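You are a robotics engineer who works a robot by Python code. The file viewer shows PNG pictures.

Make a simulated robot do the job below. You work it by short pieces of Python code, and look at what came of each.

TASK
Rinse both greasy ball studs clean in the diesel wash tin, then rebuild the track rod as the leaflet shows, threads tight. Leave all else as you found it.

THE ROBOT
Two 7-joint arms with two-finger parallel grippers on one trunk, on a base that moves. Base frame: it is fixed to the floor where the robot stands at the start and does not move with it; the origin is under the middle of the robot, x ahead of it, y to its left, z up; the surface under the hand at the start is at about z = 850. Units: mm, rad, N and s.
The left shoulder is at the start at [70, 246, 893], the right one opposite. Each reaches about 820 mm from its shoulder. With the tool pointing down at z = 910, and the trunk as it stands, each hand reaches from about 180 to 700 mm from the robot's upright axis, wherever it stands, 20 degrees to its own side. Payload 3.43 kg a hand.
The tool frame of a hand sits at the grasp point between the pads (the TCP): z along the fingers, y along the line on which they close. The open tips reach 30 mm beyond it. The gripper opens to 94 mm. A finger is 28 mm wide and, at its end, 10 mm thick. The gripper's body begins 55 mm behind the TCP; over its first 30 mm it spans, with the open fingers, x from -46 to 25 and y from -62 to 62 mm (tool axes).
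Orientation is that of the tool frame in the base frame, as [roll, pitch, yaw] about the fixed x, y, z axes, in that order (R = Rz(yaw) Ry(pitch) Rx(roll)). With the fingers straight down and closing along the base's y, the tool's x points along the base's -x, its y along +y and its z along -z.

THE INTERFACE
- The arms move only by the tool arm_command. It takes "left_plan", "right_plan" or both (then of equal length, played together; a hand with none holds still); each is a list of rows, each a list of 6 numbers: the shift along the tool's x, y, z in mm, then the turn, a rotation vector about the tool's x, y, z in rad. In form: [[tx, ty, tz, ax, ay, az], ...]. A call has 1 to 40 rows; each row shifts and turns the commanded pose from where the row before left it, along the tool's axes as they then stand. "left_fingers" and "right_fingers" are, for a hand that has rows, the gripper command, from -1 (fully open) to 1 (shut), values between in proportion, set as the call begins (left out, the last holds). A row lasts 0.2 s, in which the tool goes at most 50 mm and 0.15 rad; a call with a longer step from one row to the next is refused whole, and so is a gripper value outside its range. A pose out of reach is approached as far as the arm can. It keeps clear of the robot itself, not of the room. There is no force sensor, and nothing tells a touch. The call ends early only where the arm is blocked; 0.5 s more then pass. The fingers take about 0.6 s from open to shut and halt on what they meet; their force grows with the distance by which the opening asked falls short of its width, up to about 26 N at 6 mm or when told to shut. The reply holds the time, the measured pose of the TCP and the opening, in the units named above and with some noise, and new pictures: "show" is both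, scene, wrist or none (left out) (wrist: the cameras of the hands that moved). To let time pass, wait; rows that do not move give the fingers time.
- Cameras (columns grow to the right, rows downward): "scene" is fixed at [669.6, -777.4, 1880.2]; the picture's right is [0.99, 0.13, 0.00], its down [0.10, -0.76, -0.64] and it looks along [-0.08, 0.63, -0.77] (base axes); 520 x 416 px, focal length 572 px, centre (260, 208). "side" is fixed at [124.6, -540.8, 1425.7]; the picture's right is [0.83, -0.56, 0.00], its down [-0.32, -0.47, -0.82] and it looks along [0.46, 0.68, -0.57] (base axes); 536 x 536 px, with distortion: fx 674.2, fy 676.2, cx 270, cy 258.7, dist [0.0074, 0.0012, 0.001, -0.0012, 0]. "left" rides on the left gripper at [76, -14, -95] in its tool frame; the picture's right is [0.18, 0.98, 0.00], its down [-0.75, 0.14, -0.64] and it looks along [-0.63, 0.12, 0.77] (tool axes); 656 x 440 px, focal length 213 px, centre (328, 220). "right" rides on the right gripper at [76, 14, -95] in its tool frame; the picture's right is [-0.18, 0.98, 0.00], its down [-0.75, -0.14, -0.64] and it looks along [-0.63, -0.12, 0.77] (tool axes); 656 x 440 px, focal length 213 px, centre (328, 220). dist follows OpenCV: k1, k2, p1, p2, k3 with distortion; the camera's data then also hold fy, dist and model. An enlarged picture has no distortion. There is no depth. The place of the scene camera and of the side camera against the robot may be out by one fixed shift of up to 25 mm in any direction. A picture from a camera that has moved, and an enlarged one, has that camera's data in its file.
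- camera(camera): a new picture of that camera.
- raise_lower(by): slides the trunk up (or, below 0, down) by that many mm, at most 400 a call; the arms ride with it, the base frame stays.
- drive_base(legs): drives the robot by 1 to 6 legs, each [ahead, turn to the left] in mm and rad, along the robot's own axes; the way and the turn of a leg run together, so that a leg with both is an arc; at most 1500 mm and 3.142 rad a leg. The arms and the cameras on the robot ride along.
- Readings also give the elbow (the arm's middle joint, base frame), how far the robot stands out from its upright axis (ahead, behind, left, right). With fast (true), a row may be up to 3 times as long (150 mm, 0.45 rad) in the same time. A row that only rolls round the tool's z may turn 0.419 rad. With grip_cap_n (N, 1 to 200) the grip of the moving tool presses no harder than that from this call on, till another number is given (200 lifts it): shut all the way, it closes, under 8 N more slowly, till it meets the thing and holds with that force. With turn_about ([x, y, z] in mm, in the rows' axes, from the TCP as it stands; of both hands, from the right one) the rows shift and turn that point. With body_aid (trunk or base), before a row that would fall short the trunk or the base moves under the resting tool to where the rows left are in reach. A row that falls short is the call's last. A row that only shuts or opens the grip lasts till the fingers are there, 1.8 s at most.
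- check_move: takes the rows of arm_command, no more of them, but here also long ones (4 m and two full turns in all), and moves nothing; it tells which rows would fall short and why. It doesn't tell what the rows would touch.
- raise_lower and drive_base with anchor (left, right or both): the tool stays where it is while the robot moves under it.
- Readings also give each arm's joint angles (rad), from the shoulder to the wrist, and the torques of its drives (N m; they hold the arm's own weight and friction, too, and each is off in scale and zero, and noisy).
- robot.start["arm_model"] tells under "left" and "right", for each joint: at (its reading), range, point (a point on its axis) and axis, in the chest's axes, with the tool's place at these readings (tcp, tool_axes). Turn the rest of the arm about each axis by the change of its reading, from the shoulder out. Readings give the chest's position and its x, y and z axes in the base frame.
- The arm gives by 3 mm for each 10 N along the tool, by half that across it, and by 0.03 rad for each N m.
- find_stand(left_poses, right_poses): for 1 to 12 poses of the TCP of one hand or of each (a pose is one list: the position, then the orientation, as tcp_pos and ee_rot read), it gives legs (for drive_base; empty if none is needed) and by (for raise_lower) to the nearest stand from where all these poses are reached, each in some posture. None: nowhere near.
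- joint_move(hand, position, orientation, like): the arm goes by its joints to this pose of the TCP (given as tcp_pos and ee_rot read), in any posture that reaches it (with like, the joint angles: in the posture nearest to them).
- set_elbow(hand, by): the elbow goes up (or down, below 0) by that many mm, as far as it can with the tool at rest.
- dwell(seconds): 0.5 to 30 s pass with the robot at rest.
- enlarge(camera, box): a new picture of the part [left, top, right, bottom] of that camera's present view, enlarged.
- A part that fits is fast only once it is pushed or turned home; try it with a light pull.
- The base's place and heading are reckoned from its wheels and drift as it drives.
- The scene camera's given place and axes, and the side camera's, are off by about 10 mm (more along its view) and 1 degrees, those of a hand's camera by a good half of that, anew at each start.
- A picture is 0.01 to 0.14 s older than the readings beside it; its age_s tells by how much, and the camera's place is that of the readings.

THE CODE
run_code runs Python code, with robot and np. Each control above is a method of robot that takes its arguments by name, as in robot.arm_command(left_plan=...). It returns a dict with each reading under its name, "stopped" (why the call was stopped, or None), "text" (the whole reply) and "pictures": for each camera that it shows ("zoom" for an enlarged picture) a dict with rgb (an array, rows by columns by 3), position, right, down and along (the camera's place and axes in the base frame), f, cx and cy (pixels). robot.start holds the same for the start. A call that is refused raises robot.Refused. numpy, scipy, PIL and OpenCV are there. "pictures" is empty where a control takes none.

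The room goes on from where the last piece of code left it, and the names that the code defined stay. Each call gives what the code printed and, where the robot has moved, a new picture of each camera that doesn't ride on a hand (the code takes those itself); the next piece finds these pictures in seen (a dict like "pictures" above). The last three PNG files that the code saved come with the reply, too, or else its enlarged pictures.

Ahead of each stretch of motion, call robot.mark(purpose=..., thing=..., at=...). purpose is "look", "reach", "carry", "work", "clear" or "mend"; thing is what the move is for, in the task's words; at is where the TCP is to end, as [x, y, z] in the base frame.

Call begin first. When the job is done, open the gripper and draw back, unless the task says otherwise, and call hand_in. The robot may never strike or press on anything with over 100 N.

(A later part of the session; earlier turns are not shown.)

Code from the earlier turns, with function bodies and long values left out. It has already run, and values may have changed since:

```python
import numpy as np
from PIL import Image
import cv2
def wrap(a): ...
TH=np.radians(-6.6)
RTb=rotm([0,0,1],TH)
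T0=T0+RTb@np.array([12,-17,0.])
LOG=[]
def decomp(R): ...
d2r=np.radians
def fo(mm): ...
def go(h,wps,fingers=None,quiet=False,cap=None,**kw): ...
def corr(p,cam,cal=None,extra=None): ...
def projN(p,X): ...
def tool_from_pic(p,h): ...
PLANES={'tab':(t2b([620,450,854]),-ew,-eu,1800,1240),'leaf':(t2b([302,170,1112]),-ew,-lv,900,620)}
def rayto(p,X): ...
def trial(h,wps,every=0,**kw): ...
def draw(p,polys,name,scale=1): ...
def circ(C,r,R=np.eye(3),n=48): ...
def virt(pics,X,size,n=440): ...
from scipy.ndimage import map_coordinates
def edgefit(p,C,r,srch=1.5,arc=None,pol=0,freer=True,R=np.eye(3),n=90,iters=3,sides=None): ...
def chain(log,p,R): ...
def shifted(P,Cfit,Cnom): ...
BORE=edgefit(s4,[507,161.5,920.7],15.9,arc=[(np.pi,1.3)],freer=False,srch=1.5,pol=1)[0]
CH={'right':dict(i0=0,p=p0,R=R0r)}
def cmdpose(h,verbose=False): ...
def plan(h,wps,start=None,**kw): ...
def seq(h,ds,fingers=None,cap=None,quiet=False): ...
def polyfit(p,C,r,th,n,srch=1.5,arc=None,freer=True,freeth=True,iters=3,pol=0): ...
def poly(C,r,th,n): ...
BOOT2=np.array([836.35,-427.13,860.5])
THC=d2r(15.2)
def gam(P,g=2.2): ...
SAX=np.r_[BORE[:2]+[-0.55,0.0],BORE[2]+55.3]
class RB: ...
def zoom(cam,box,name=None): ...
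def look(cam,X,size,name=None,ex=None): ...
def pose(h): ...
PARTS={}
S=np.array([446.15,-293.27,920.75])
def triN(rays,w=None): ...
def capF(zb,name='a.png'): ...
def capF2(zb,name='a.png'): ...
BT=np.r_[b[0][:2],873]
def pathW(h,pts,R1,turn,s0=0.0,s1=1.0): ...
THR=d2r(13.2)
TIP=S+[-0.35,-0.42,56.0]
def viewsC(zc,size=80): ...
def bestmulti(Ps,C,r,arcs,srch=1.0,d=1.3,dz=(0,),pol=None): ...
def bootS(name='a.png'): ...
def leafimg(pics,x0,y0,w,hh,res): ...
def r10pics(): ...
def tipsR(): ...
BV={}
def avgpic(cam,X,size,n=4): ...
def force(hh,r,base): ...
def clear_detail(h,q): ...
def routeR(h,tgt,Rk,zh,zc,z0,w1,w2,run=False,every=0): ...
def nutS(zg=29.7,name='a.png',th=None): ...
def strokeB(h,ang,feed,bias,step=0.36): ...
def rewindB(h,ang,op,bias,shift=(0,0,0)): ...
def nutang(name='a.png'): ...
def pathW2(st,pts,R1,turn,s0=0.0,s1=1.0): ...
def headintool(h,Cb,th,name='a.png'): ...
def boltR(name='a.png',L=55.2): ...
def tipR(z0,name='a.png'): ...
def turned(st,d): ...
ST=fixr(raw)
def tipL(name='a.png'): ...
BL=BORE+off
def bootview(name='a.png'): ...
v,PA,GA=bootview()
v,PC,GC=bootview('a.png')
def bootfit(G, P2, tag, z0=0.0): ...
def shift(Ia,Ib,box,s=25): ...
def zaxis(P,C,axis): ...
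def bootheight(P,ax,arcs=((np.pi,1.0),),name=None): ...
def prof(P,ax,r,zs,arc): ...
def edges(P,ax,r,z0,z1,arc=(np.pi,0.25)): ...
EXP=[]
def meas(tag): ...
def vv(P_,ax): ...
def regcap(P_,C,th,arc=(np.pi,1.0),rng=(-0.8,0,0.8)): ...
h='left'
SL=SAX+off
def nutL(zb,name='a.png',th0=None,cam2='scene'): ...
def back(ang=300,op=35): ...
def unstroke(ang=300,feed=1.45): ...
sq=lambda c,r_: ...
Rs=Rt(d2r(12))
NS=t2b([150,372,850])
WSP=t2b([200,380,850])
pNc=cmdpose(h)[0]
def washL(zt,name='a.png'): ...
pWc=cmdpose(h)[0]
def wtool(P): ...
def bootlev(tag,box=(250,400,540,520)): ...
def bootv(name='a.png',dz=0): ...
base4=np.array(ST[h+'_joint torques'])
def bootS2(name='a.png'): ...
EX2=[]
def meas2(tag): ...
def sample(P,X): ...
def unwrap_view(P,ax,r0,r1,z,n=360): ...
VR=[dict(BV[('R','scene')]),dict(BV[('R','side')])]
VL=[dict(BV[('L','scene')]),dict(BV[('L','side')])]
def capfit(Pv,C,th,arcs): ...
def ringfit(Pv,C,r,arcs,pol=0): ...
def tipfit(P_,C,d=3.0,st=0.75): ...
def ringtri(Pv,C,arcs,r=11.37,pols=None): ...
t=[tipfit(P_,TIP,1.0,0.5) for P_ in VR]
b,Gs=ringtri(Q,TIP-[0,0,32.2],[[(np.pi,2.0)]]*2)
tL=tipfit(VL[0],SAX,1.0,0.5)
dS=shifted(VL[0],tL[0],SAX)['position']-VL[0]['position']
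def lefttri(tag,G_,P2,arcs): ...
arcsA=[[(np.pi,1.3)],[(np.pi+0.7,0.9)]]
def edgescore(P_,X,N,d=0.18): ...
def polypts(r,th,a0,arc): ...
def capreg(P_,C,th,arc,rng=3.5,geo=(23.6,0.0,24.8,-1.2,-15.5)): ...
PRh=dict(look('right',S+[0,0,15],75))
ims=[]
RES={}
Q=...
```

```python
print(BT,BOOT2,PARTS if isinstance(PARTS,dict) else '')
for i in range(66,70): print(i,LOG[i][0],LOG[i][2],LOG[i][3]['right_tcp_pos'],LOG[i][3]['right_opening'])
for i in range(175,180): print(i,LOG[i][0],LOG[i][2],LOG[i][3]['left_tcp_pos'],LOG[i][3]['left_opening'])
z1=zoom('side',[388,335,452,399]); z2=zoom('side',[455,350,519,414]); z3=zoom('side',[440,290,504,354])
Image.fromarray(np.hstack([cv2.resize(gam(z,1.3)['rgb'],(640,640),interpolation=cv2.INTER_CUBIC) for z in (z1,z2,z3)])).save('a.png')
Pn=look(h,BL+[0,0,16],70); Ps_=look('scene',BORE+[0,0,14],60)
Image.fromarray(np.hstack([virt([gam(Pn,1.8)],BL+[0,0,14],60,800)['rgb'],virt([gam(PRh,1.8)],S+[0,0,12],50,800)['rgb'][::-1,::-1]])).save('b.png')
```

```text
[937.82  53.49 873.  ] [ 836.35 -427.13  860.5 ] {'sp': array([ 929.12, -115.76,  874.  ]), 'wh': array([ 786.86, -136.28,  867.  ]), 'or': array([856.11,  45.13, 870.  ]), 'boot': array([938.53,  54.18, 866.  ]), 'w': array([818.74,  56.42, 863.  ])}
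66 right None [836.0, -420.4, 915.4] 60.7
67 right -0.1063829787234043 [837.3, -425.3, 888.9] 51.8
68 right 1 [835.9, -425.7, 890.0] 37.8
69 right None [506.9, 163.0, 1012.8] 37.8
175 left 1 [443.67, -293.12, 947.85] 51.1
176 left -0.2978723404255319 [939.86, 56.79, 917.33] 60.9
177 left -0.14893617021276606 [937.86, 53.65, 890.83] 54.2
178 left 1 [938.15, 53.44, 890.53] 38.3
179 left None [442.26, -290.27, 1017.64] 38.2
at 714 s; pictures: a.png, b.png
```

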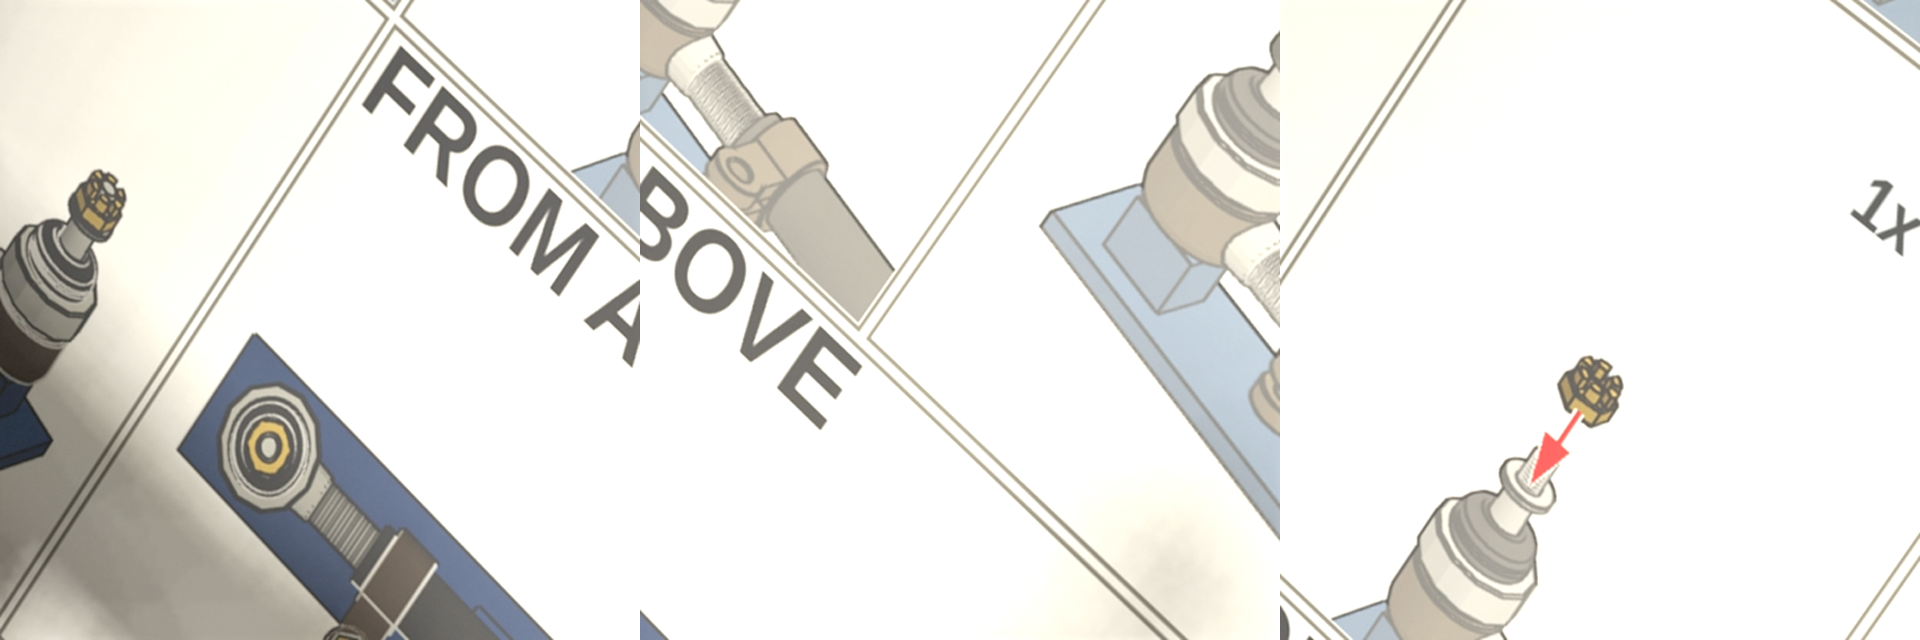

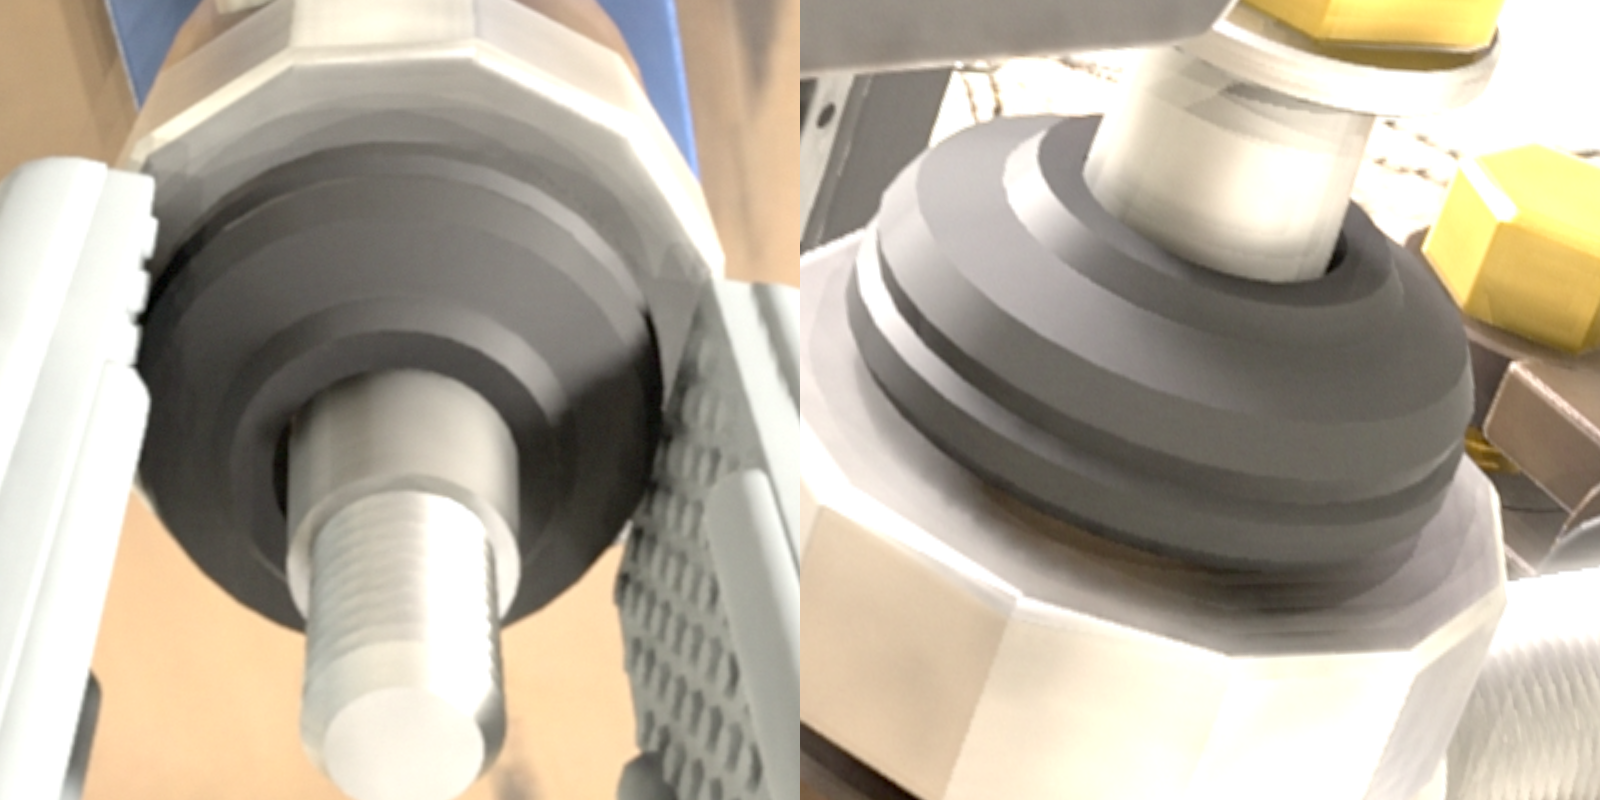

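```python
print(PLANES)
eu=np.array([0,-1,0.]); ev=np.array([-151,0,-262.]); ev/=np.linalg.norm(ev); O_=np.array([226.5,-50,981.])
def leafpt(a,b): return T0+(O_+np.asarray(a)[...,None]*eu+np.asarray(b)[...,None]*ev)@RTb.T
def rect(P_,a0,b0,sz,n):
    a,b=np.meshgrid(a0+np.linspace(-sz/2,sz/2,n),b0+np.linspace(-sz/2,sz/2,n)); X=leafpt(a,b); u,v,z=projN(P_,X)
    return cv2.remap(P_['rgb'],(u-0.5).astype(np.float32),(v-0.5).astype(np.float32),cv2.INTER_CUBIC)
Pf=corr(zoom('side',[300,170,536,520-114]),'side')
I=rect(Pf,60,30,320,1280)
for a in range(-100,221,20): cv2.line(I,(int((a-60+160)*4),0),(int((a-60+160)*4),12),(255,0,0)); cv2.putText(I,str(a),(int((a-60+160)*4),26),0,0.4,(255,0,0))
for b in range(-120,191,20): cv2.line(I,(0,int((b-30+160)*4)),(12,int((b-30+160)*4)),(255,0,0)); cv2.putText(I,str(b),(14,int((b-30+160)*4)),0,0.4,(255,0,0))
Image.fromarray(I).save('a.png')
```

```text
{'tab': (array([1054.58,  300.49,  854.  ]), array([-0.11, -0.99, -0.  ]), array([-0.99,  0.11, -0.  ]), 1800, 1240), 'leaf': (array([ 706.5,   58.9, 1112. ]), array([-0.11, -0.99, -0.  ]), array([-0.5 ,  0.06, -0.87]), 900, 620)}
at 714 s; pictures: a.png
```

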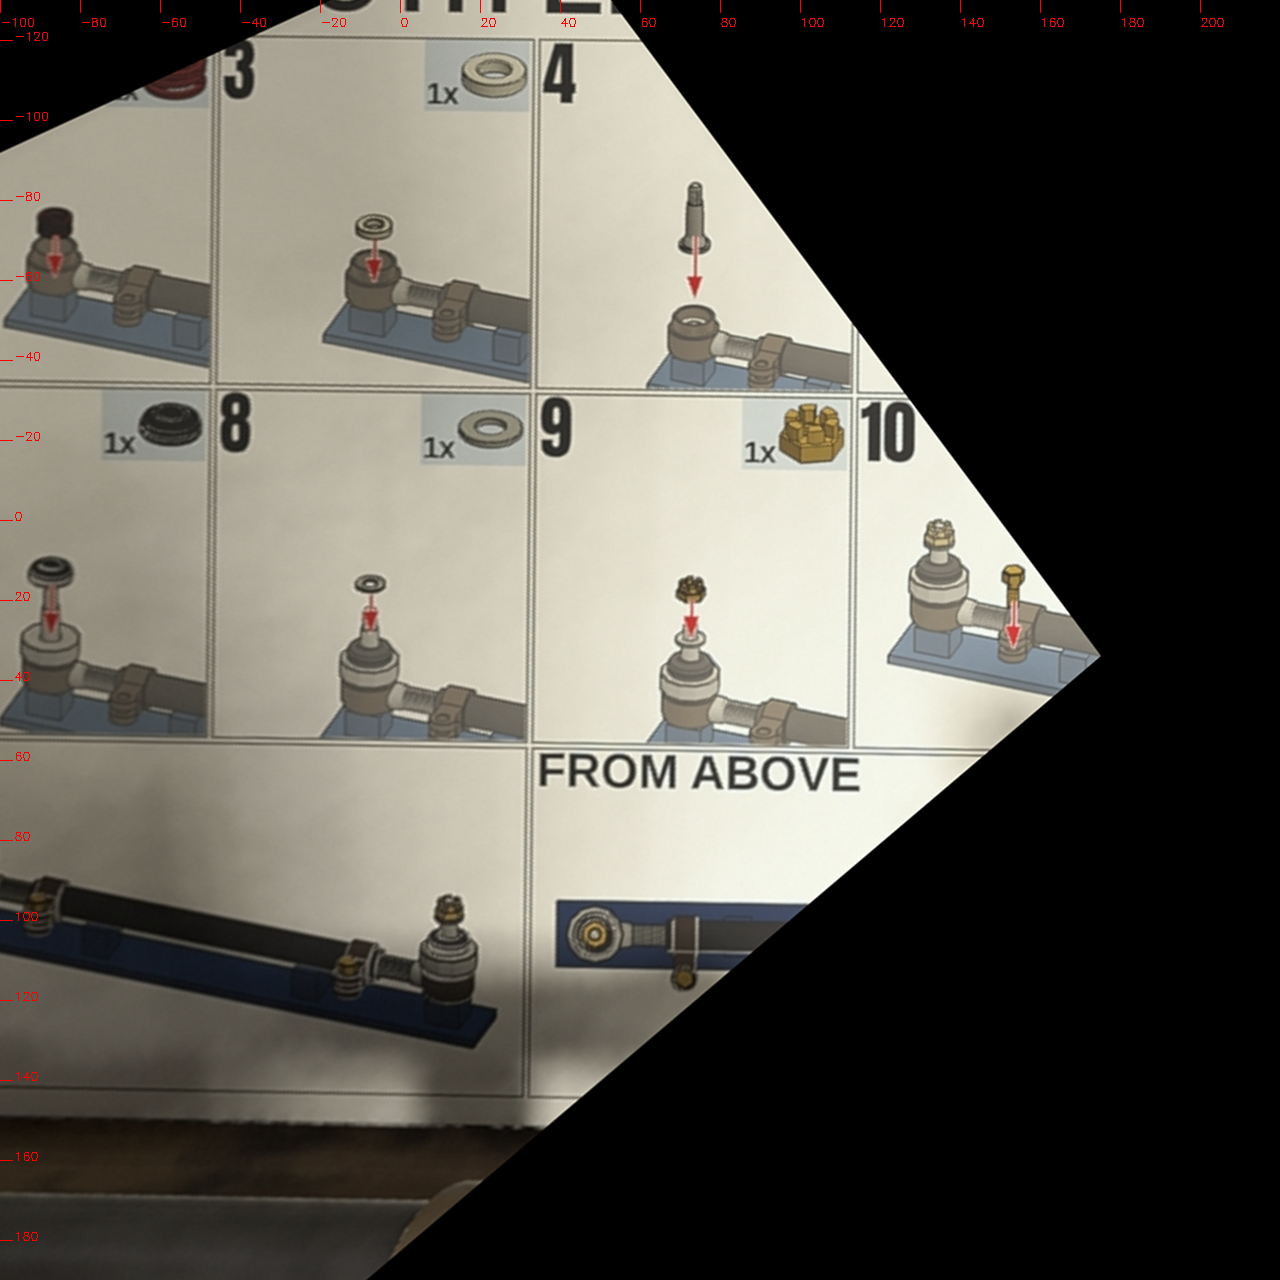

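```python
LS={}
for k,(a,b) in dict(s8=(-7.5,35),s9=(72.5,37),s10=(134.5,13),fin=(12,108)).items():
    X=leafpt(a,b); acc=[]
    for i in range(4): acc.append(rect(look('side',X,45),a,b,32,960).astype(float))
    I=np.mean(acc,axis=0); I=np.clip((I/np.percentile(I,98))**0.9*250,0,255).astype(np.uint8); LS[k]=I
Image.fromarray(np.vstack([np.hstack([LS['s8'],LS['s9']]),np.hstack([LS['s10'],LS['fin']])])).save('a.png')
```

```text
at 714 s; pictures: a.png
```

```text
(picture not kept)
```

```python
def dark(I):
    g=I.astype(np.float32).mean(2); return cv2.GaussianBlur(g,(0,0),10)-cv2.GaussianBlur(g,(0,0),3)
def oproj(X,x):
    s,e,x0,y0,sh=x[:5]; v=-(X[:,2]*np.cos(e)+X[:,1]*np.sin(e))*s; u=X[:,0]*s; return x0+u+sh*v,y0+v+x[6]*u
def ring(r,z,a0,a1,n=40): a=np.linspace(a0,a1,n); return np.c_[r*np.sin(a),-r*np.cos(a),z+0*a]
def pol(r,z,th,a0,a1,n=80):
    a=np.linspace(a0,a1,n); rr=r/np.cos((a-th+np.pi/12)%(np.pi/6)-np.pi/12); return np.c_[rr*np.sin(a),-rr*np.cos(a),z+0*a]
from scipy.optimize import minimize
ims=[]
for k,x0 in (('s9',(8.75,0.52,484,505,-0.02,0.0,0.0)),('s10',(8.75,0.52,490,492,-0.02,0.0,0.0))):
    Dk=dark(LS[k]); val=lambda X,x:map_coordinates(Dk,oproj(X,x)[::-1],order=1).mean()
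    feats=lambda x:[pol(24.2,-0.6,x[5],-1.4,1.4),pol(24.8,-15.5,x[5],-1.3,1.0),ring(12.6,30.0,-1.4,1.4)]+([ring(12.6,33.1,1.2,2.3),ring(12.6,33.1,-2.3,-1.2)] if k=='s9' else [ring(4.55,48.2,-3.1,3.1)])
    best=min((minimize(lambda y:-sum(val(f,y*sc_) for f in feats(y*sc_)),(np.array(x0)+[0,de,0,dy,0,0,0])/sc_,method='Nelder-Mead',options=dict(maxiter=3000,initial_simplex=None)) for sc_ in [np.array([0.1,0.02,3,3,0.01,0.05,0.01])] for de in (-0.04,0,0.04) for dy in (-8,0,8)),key=lambda r:r.fun)
    x=best.x*np.array([0.1,0.02,3,3,0.01,0.05,0.01]); print(k,x,np.degrees(x[1]),best.fun)
    out={}
    for nm,r_,zs,arc in (('inner rim',8.5,np.arange(12,18,0.05),0.8),('top ring',11.37,np.arange(12,18,0.05),1.5),('bottom',19.9,np.arange(-1.2,4.5,0.05),0.9)):
        v_=[val(ring(r_,z,-arc,arc),x) for z in zs]; out[nm]=(r_,zs[int(np.argmax(v_))]); print('  ',nm,round(zs[int(np.argmax(v_))],2),round(max(v_),1))
    I=LS[k].copy()
    for X,col in [(f,(0,200,0)) for f in feats(x)]+[(ring(r_,z,-2,2),(255,0,255)) for r_,z in out.values()]:
        u,v=oproj(X,x); cv2.polylines(I,[np.c_[u,v].round().astype(np.int32)],False,col,1,cv2.LINE_AA)
    ims.append(I)
Image.fromarray(np.hstack(ims)).save('a.png')
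```

```text
s9 [  8.71   0.5  484.97 506.61   0.    -0.    -0.  ] 28.832179209132892 -160.57501220703125
   inner rim 14.2 16.3
   top ring 15.9 7.0
   bottom 1.05 21.7
s10 [  8.72   0.51 493.25 494.59  -0.     0.     0.  ] 29.386359209767722 -82.84663391113281
   inner rim 14.15 16.8
   top ring 15.85 7.2
   bottom 0.95 23.0
at 714 s; pictures: a.png
```

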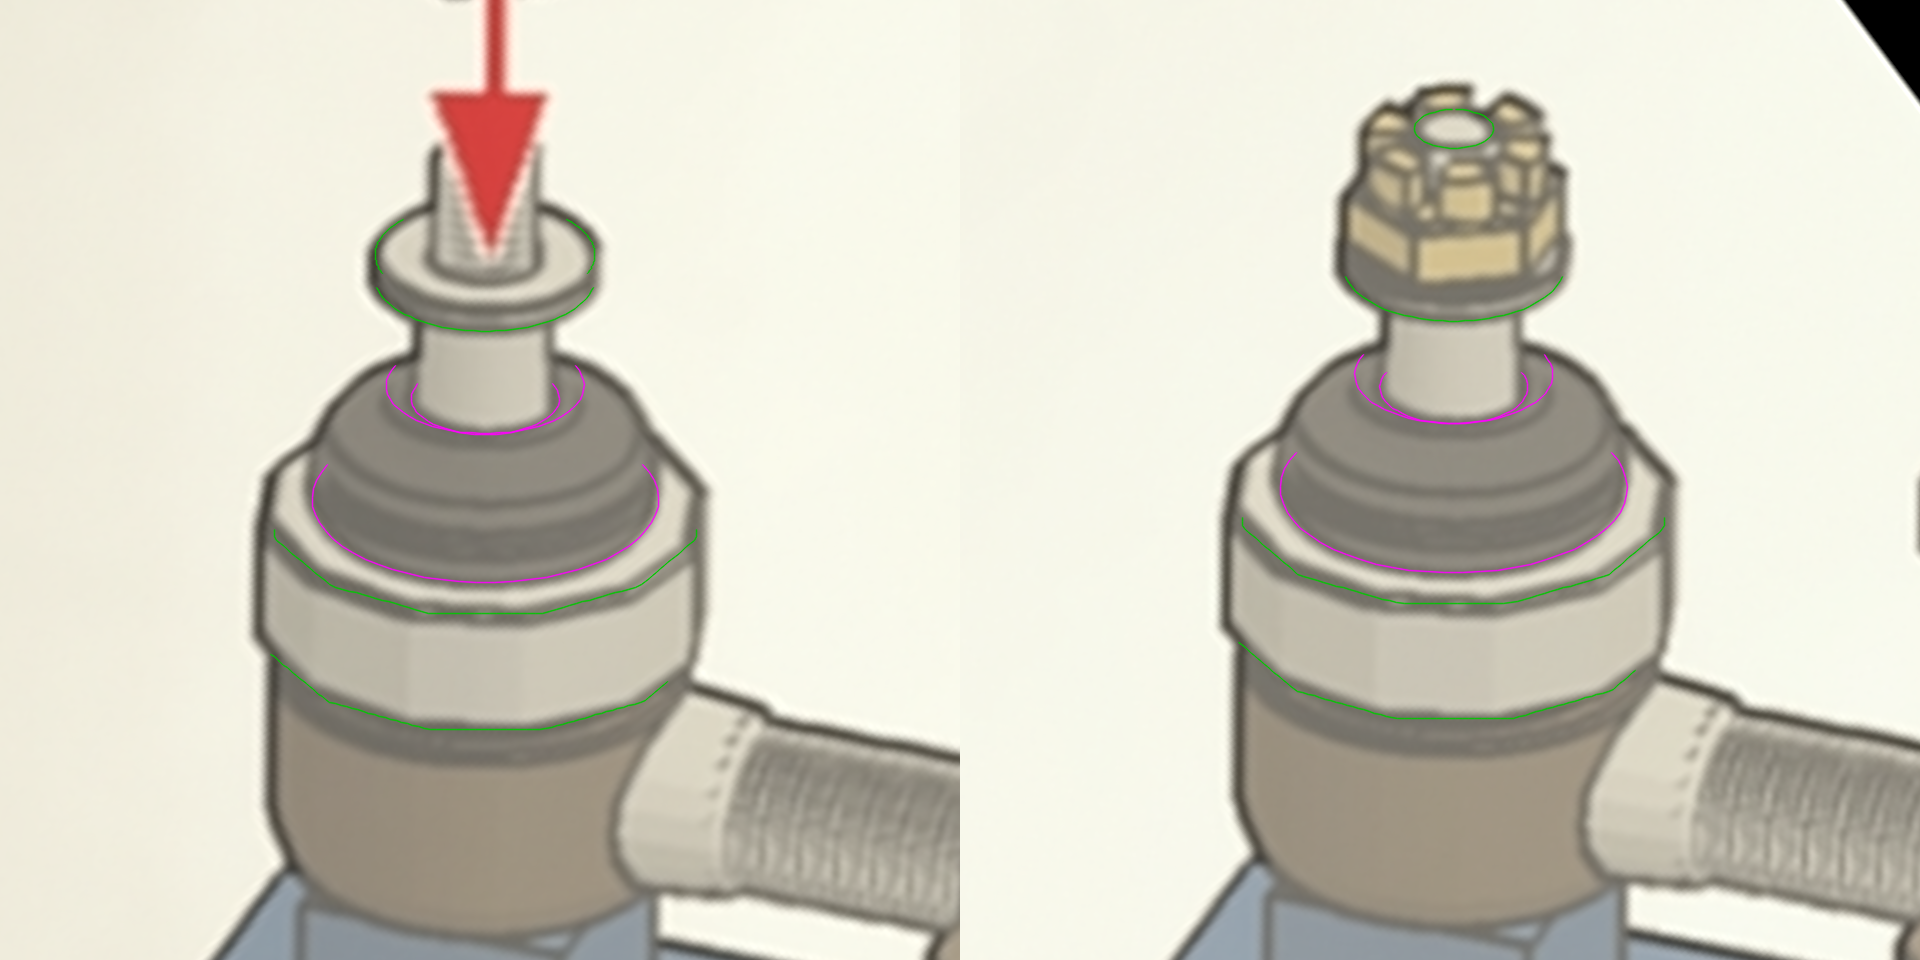

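```python
seq(h,[[0,0,5],[0,0,8],[0,0,5]],quiet=True)
seq(h,[[-0.2,0,-5],[0,0,-8],[0,0,-6],[0,0,-4.5],[0,0,-3.3],[0,0,0]],quiet=True); meas2('press cmd35.5')
seq(h,[[0,0,3.2],[0,0,2.7],[0,0,1.3]],quiet=True); meas2('pull cmd42.7')
Image.fromarray(np.hstack([cv2.resize(gam(dict(rgb=e[1]),1.4)['rgb'],(640,640)) for e in EX2[-2:]])).save('a.png')
```

```text
press cmd35.5 scene boot vs grip [0.11 0.78] 0.98 | hand boot-cap [-0.27 -0.4 ] 0.96 0.98 | tcp [ 0.68 -1.21 41.61] fk [-1.65 -2.6  40.13] F [  1.2   1.5 -17.5]
pull cmd42.7 scene boot vs grip [0.17 0.8 ] 0.97 | hand boot-cap [-0.3  -0.39] 0.96 0.98 | tcp [ 0.68 -1.11 41.71] fk [-0.6  -1.03 40.84] F [0.1 0.4 5. ]
at 717 s; pictures: scene, side, a.png
```

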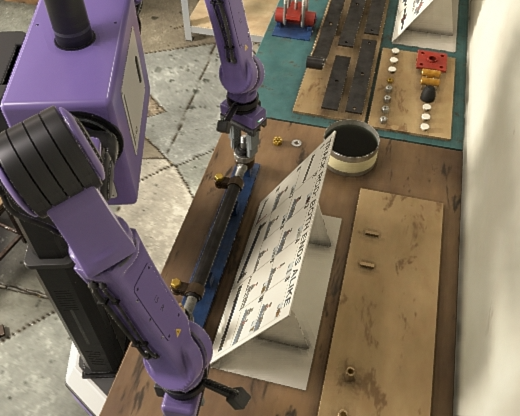

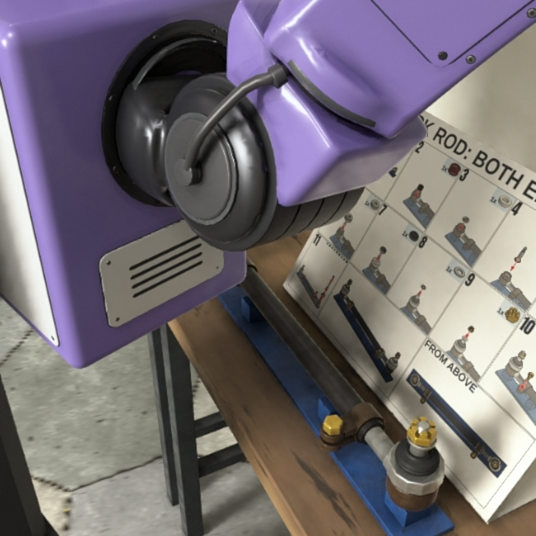

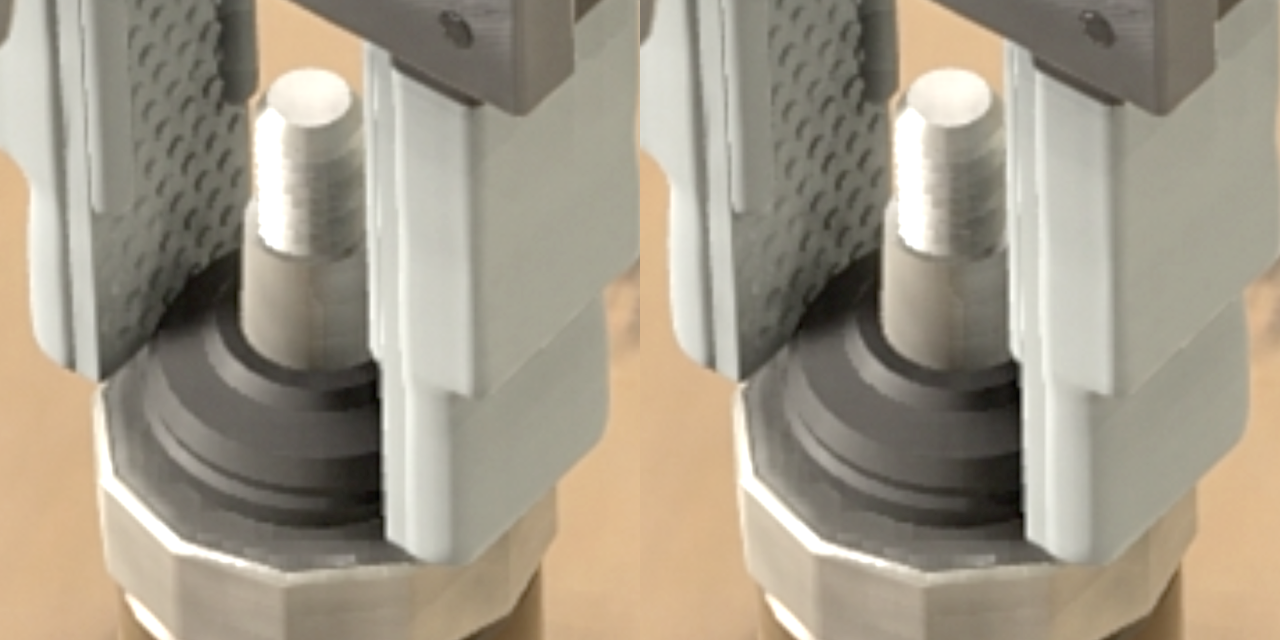

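```python
print(ST['text'])
print(np.round(cmdpose('left')[0]-BL,2), np.round(pose('left')[0]-BL,2))
```

```text
t: 716.7
left_tcp_pos: [508.3, 162.4, 962.6]
left_ee_rot: [3.142, 0.001, -2.099]
left_opening: 38.4
left_joint angles: [2.588, -0.218, 0.382, 2.337, -0.056, -0.25, 1.494]
left_joint torques: [11.23, 4.28, 0.35, -3.45, -0.04, 0.0, -0.01]
left_elbow: [411.5, 196.9, 1473.5]
right_tcp_pos: [505.1, -464.0, 964.4]
right_ee_rot: [3.14, 0.002, -0.062]
right_opening: 27.5
right_joint angles: [2.964, 0.6, -0.96, 2.313, 2.382, 0.332, -0.272]
right_joint torques: [5.92, -10.7, 0.83, -2.27, 0.04, 0.02, -0.1]
right_elbow: [401.0, -418.8, 1464.8]
left joints allow a turn about the tool's z of: [5.76, -0.524]
trunk travel left (down, up): [-829.0, 11.0]
robot x, y, heading: [199.9, -11.1, 0.166]
stands out: [387.0, 272.0, 311.0, 554.0]
chest position: [203.3, -11.9, 1248.1]
chest axes: [[0.9869, 0.1612, -0.0001], [-0.1612, 0.9869, 0.0001], [0.0001, -0.0001, 1.0]]
[ 0.76 -1.41 42.97] [ 0.21 -0.86 40.86]
at 717 s; pictures: none, as the robot has not moved
```

```python
c=CH['left']; log=[l for l in LOG[c['i0']:] if l[0]=='left']; o=chain(log,c['p'],c['R']); pc,_=cmdpose('left'); dz=pc[2]-o[-1][0][2]
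for (hh,rows,f,r),(p,R,_) in list(zip(log,o))[-16:]:
    print(r['t'],len(rows),f,'cmdz',round(p[2]+dz-BL[2],2),'read',np.round(np.array(r['left_tcp_pos'])-BL,2),r['left_opening'],force('left',r,base4)[0])
print(pWc,pNc,WSP,NS)
I=bootlev('held')
Image.fromarray(I).save('a.png')
```

```text
698.8 2 None cmdz -39.89 read [121.05 118.42 -40.5 ] 24.8 [-1.5 -2.9 13. ]
699.4 1 0.14893617021276595 cmdz -39.89 read [121.35 118.41 -40.7 ] 39.8 [-1.2 -2.7 13.1]
703.4 17 0.021276595744680882 cmdz 41.27 read [-0.31 -0.6  40.41] 45.9 [-0.2  1.2 -0.1]
704.1 1 None cmdz 42.77 read [-0.22 -0.9  42.41] 45.9 [-0.8  0.3  2.6]
705.1 1 1 cmdz 42.77 read [ 0.18 -1.4  43.11] 38.4 [ 0.3  1.1 -1.1]
706.7 6 None cmdz 95.77 read [-1.31 -0.39 95.51] 38.4 [0. 0. 0.]
708.8 4 None cmdz 73.77 read [-1.53 -2.19 72.21] 38.4 [ 0.7  1.  -1.4]
710.3 6 None cmdz 46.77 read [-0.02 -1.1  45.91] 38.4 [ 0.7  0.7 -2.5]
711.0 2 None cmdz 41.77 read [-0.52 -1.5  42.31] 38.4 [ 2.4  0.1 -2.1]
711.5 1 None cmdz 39.27 read [-0.82 -1.1  42.01] 38.4 [ 3.4 -0.7 -7.1]
712.2 2 None cmdz 35.27 read [-1.02 -1.1  42.01] 38.4 [  2.1  -1.3 -17.9]
713.1 3 None cmdz 43.47 read [-0.92 -1.1  42.01] 38.4 [1.8 1.3 7.9]
713.6 1 None cmdz 44.57 read [-1.02 -1.29 44.01] 38.4 [-0.2  0.8 -0. ]
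714.6 3 None cmdz 62.57 read [ 0.38 -1.2  62.51] 38.4 [2.  1.  2.2]
715.9 6 None cmdz 35.77 read [ 0.68 -1.21 41.61] 38.4 [  1.2   1.5 -17.5]
716.7 3 None cmdz 42.97 read [ 0.68 -1.11 41.71] 38.4 [0.1 0.4 5. ]
[629.34 279.26 880.79] [578.81 277.   882.09] [629.32 279.23 850.  ] [578.73 277.03 850.  ]
held boot shift vs first fit [0.18 0.53] 0.51 cap [0.34 0.09] 0.58
at 717 s; pictures: a.png
```

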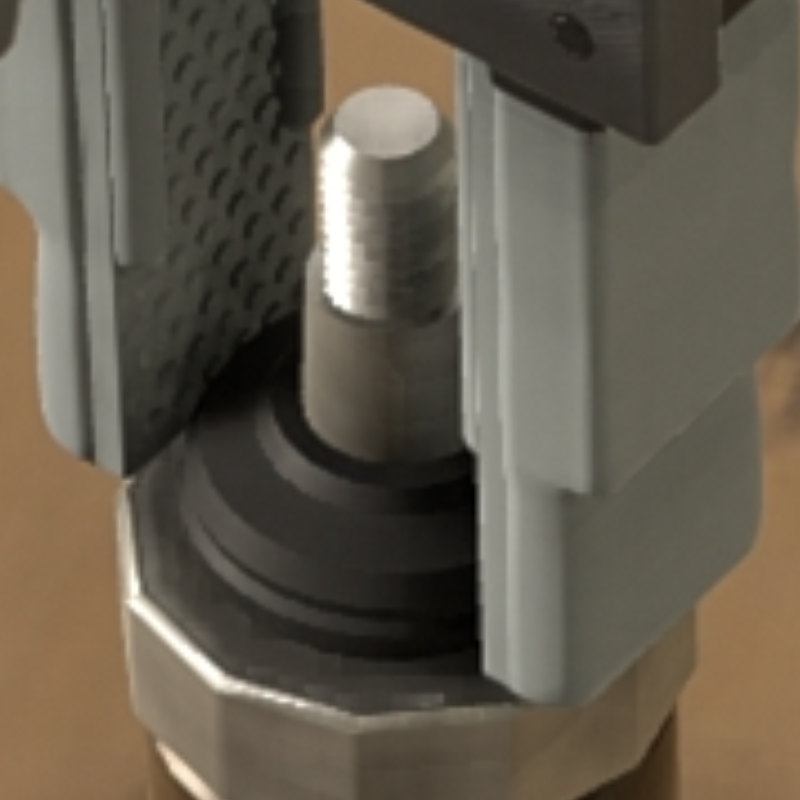

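```python
h='left'
robot.mark(purpose='clear',thing='boot, left end',at=(BL+[0,0,41]).tolist())
r=seq(h,[[0,0,-2.0]],quiet=True); print('F',force(h,ST,base4)[0],np.round(np.array(ST['left_tcp_pos'])-BL,2))
I1=bootlev('neutral')
r=seq(h,[[0,0,0]],fingers=fo(54)); print('F',force(h,ST,base4)[0])
I2=bootlev('open')
Image.fromarray(np.hstack([I1,I2])).save('a.png')
```

```text
F [ 0.6 -0.  -3.4] [ 0.68 -1.11 41.61]
neutral boot shift vs first fit [0.17 0.54] 0.51 cap [0.34 0.09] 0.57
t=717.6 left p=[508.86 160.52 961.81] tab=[ 94.  248.2 961.8] phi=65.8 tilt=[0.03 0.06] open=54.4 q=[ 2.58 -0.22  0.38  2.33 -0.06 -0.24  1.49] psi=1 clr=(86, 447) chestz=1248.22 tq=[ 9.64  2.87  0.39 -2.79 -0.02 -0.17  0.02] stop=None
F [-0.5  0.5 -0.8]
open boot shift vs first fit [0.12 0.52] 0.69 cap [0.37 0.1 ] 0.58
at 718 s; pictures: scene, side, a.png
```

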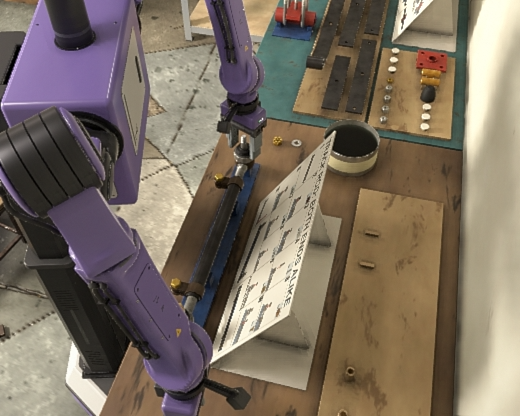

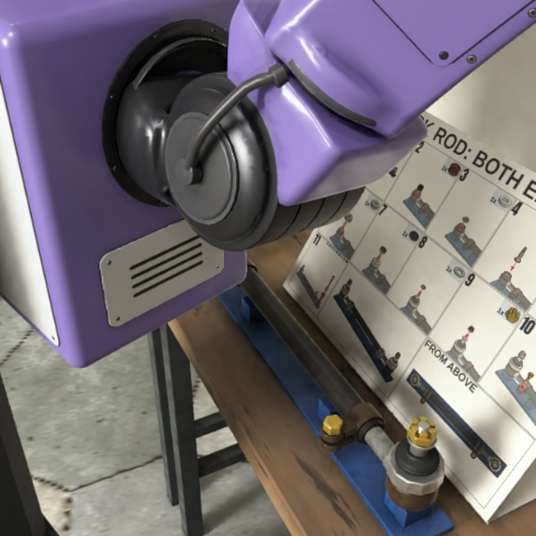

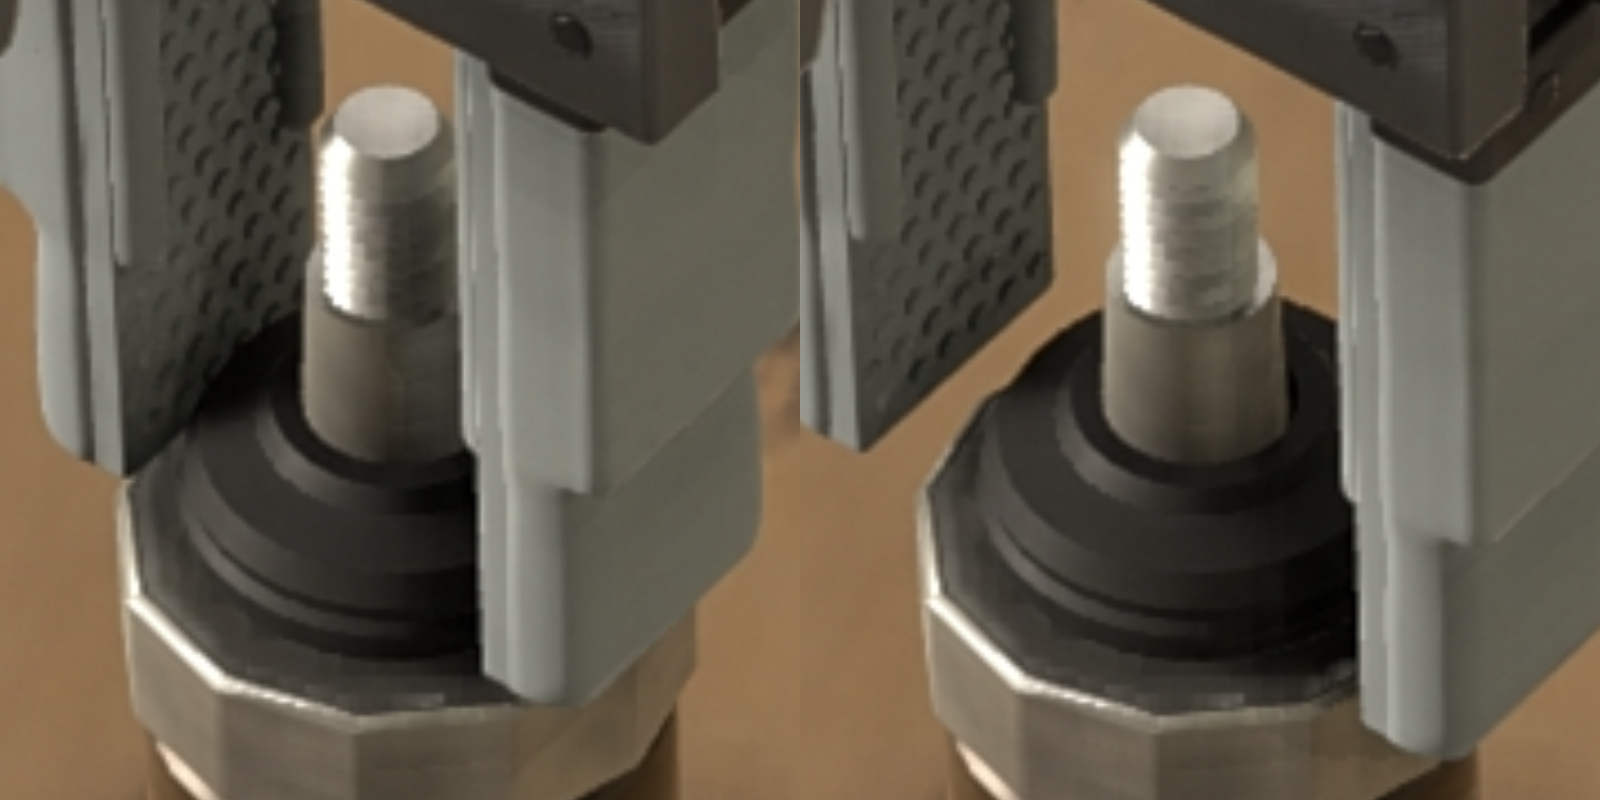

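```python
robot.mark(purpose='reach',thing='washer, left end',at=[float(x) for x in pWc])
p,R=cmdpose(h)
print(np.degrees(wrap(decomp(Rs)[0]-TH)), np.degrees(decomp(Rs)[1]))
pts=[np.r_[p[:2],1000],np.r_[p[:2]+0.12*(pWc-p)[:2],1030],np.r_[p[:2]+0.6*(pWc-p)[:2],1010],np.r_[pWc[:2],945],np.r_[pWc[:2],902]]
w=pathW(h,pts,Rs,d2r(12-65.8),s0=0.2,s1=0.85)
st,ps=plan(h,w,blend=14)
for pp_,RR in ps: print(np.round(pp_-BL,1),round(np.degrees(wrap(decomp(RR)[0]-TH))))
trial(h,w,blend=14)
```

```text
11.999999999999991 [0. 0. 0.]
[ 0.8 -1.4 50.2] 66
[ 1.9 -0.2 72.6] 66
[ 14.2  12.1 102.8] 62
[ 32.8  30.6 103.1] 54
[50.6 48.4 96.9] 47
[68.2 65.9 90.1] 40
[82.8 80.5 75.3] 32
[96.2 93.9 57.1] 25
[109.6 107.3  38.8] 18
[119.7 117.4  13. ] 12
[120.4 118.   -9.5] 12
[120.4 118.  -18.7] 12
  sim 11 [200. 380. 902.] psi 18 [ 2.17  0.21  0.2   1.84 -0.59 -0.51  0.68] (161, 351) err 0.0
  worst clear [89, 351] limit margin 0.15
  12 rows; every row is in reach
at 718 s; pictures: scene, side
```

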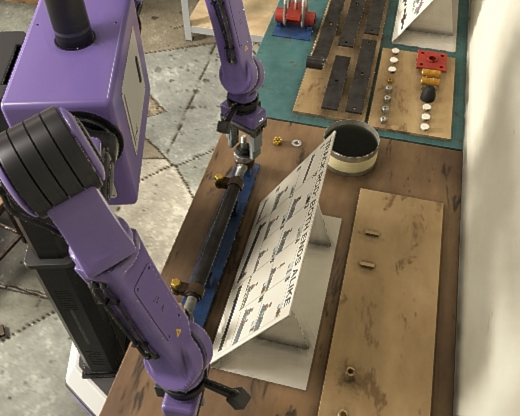

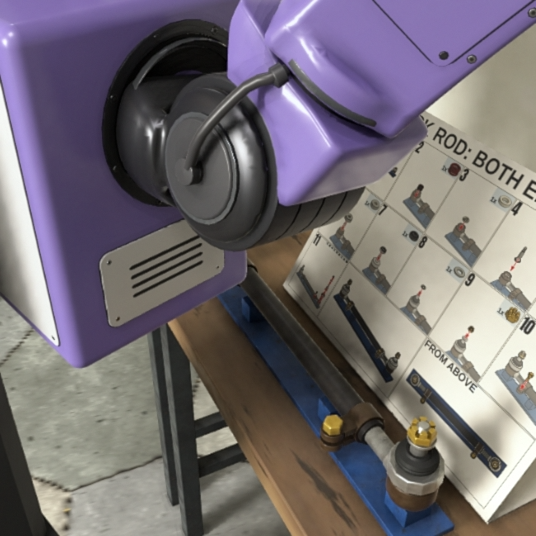

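```python
r=go(h,w,blend=14)
I3=bootlev('away')
P=look(h,WSP+[0,0,2],60); G=gam(P,1.2); pp,Rr=tool_from_pic(P['raw'],h); p,R=pose(h); dz=pp[2]-(p[2]-0.7)
c=[edgefit(G,WSP+[dx,dy,2.5+dz],6.2,arc=[(np.pi,1.4)],srch=0.8,freer=False) for dx in np.arange(-3,3.1,1) for dy in np.arange(-3,3.1,1)]; f=max(c,key=lambda a:a[2])
c=[edgefit(G,f[0]+[dx,dy,0],12.5,srch=0.8,freer=True) for dx in (-.5,0,.5) for dy in (-.5,0,.5)]; f2=max(c,key=lambda a:a[2])
print('hole in tool',np.round((f[0]-pp)@Rr,2),f[2],'outer',np.round((f2[0]-pp)@Rr,2),f2[1:],'cmd',np.round(cmdpose(h)[0]-pWc,2),'pose',np.round(p-pWc,2))
A=draw(virt([G],WSP+[0,0,2],70,800),[(circ(f[0],6.2),(0,255,0)),(circ(f2[0],f2[1]),(0,255,255))],'tmp.jpg')
Image.fromarray(np.hstack([I3,A])).save('a.png')
```

```text
t=720.4 left p=[630.01 278.34 901.5 ] tab=[200.8 379.2 901.5] phi=12.2 tilt=[-0.27 -0.12] open=54.4 q=[ 2.17  0.22  0.21  1.84 -0.61 -0.52  0.7 ] psi=19 clr=(160, 351) chestz=1248.12 tq=[14.93 -1.43  2.48 -3.28 -0.15 -0.07  0.09] stop=None
away boot shift vs first fit [0.22 0.59] 0.9 cap [0.27 0.05] 0.84
hole in tool [ 2.69  1.4  48.53] 1.0 outer [ 2.86  1.46 48.53] (np.float64(12.794274755050015), 0.8777777777777778) cmd [ 0.01 -0.01 21.2 ] pose [ 0.5  -0.45 20.96]
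at 720 s; pictures: scene, side, a.png
```

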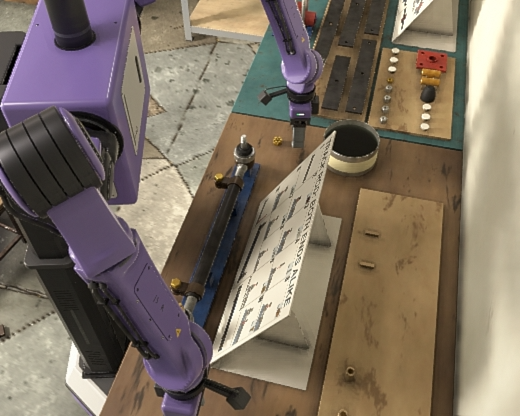

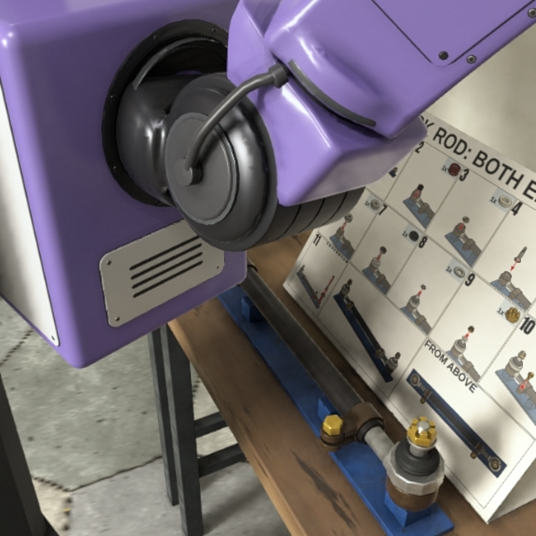

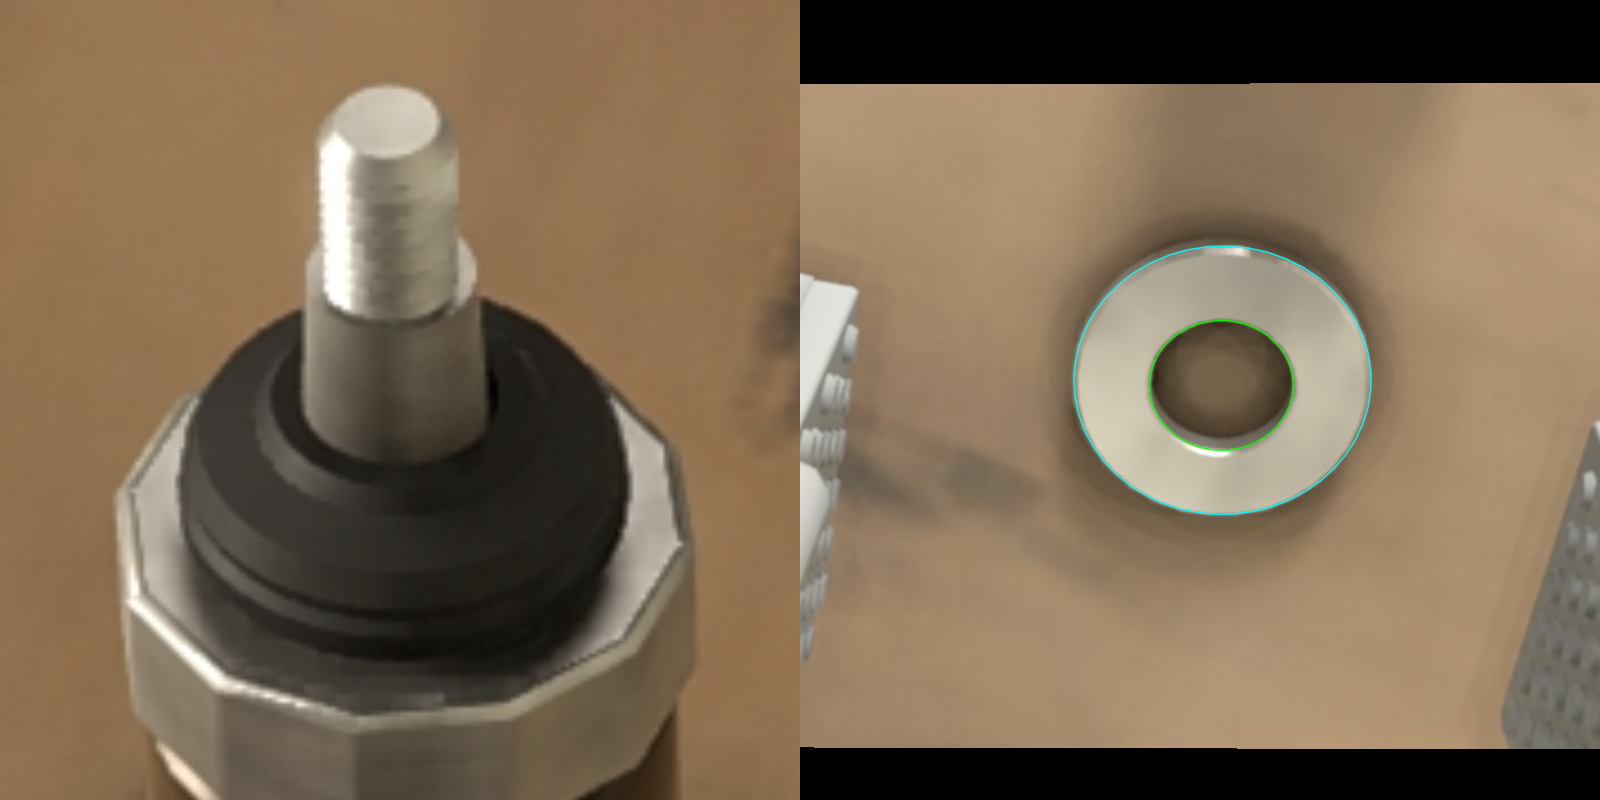

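```python
p,R=cmdpose(h); tgt=pWc+R@[1.3,1.2,0]; tgt[2]=pWc[2]+0.1
r=go(h,[(tgt,Rs)],fingers=fo(40),v=9,acc=6)
P=look(h,WSP+[0,0,2],60); print(wtool(P))
Image.fromarray(virt([gam(P,1.2)],WSP+[0,0,2],70,800)['rgb']).save('a.png')
```

```text
t=721.5 left p=[627.64 281.46 879.8 ] tab=[198.1 382.  879.8] phi=11.7 tilt=[-0.33 -0.06] open=40.0 q=[ 2.11  0.21  0.2   1.81 -0.63 -0.47  0.69] psi=18 clr=(162, 353) chestz=1248.12 tq=[14.84 -1.67  2.33 -3.39 -0.15 -0.02  0.05] stop=None
(array([ 0.76, -1.62, 27.61]), 1.0)
at 722 s; pictures: scene, side, a.png
```

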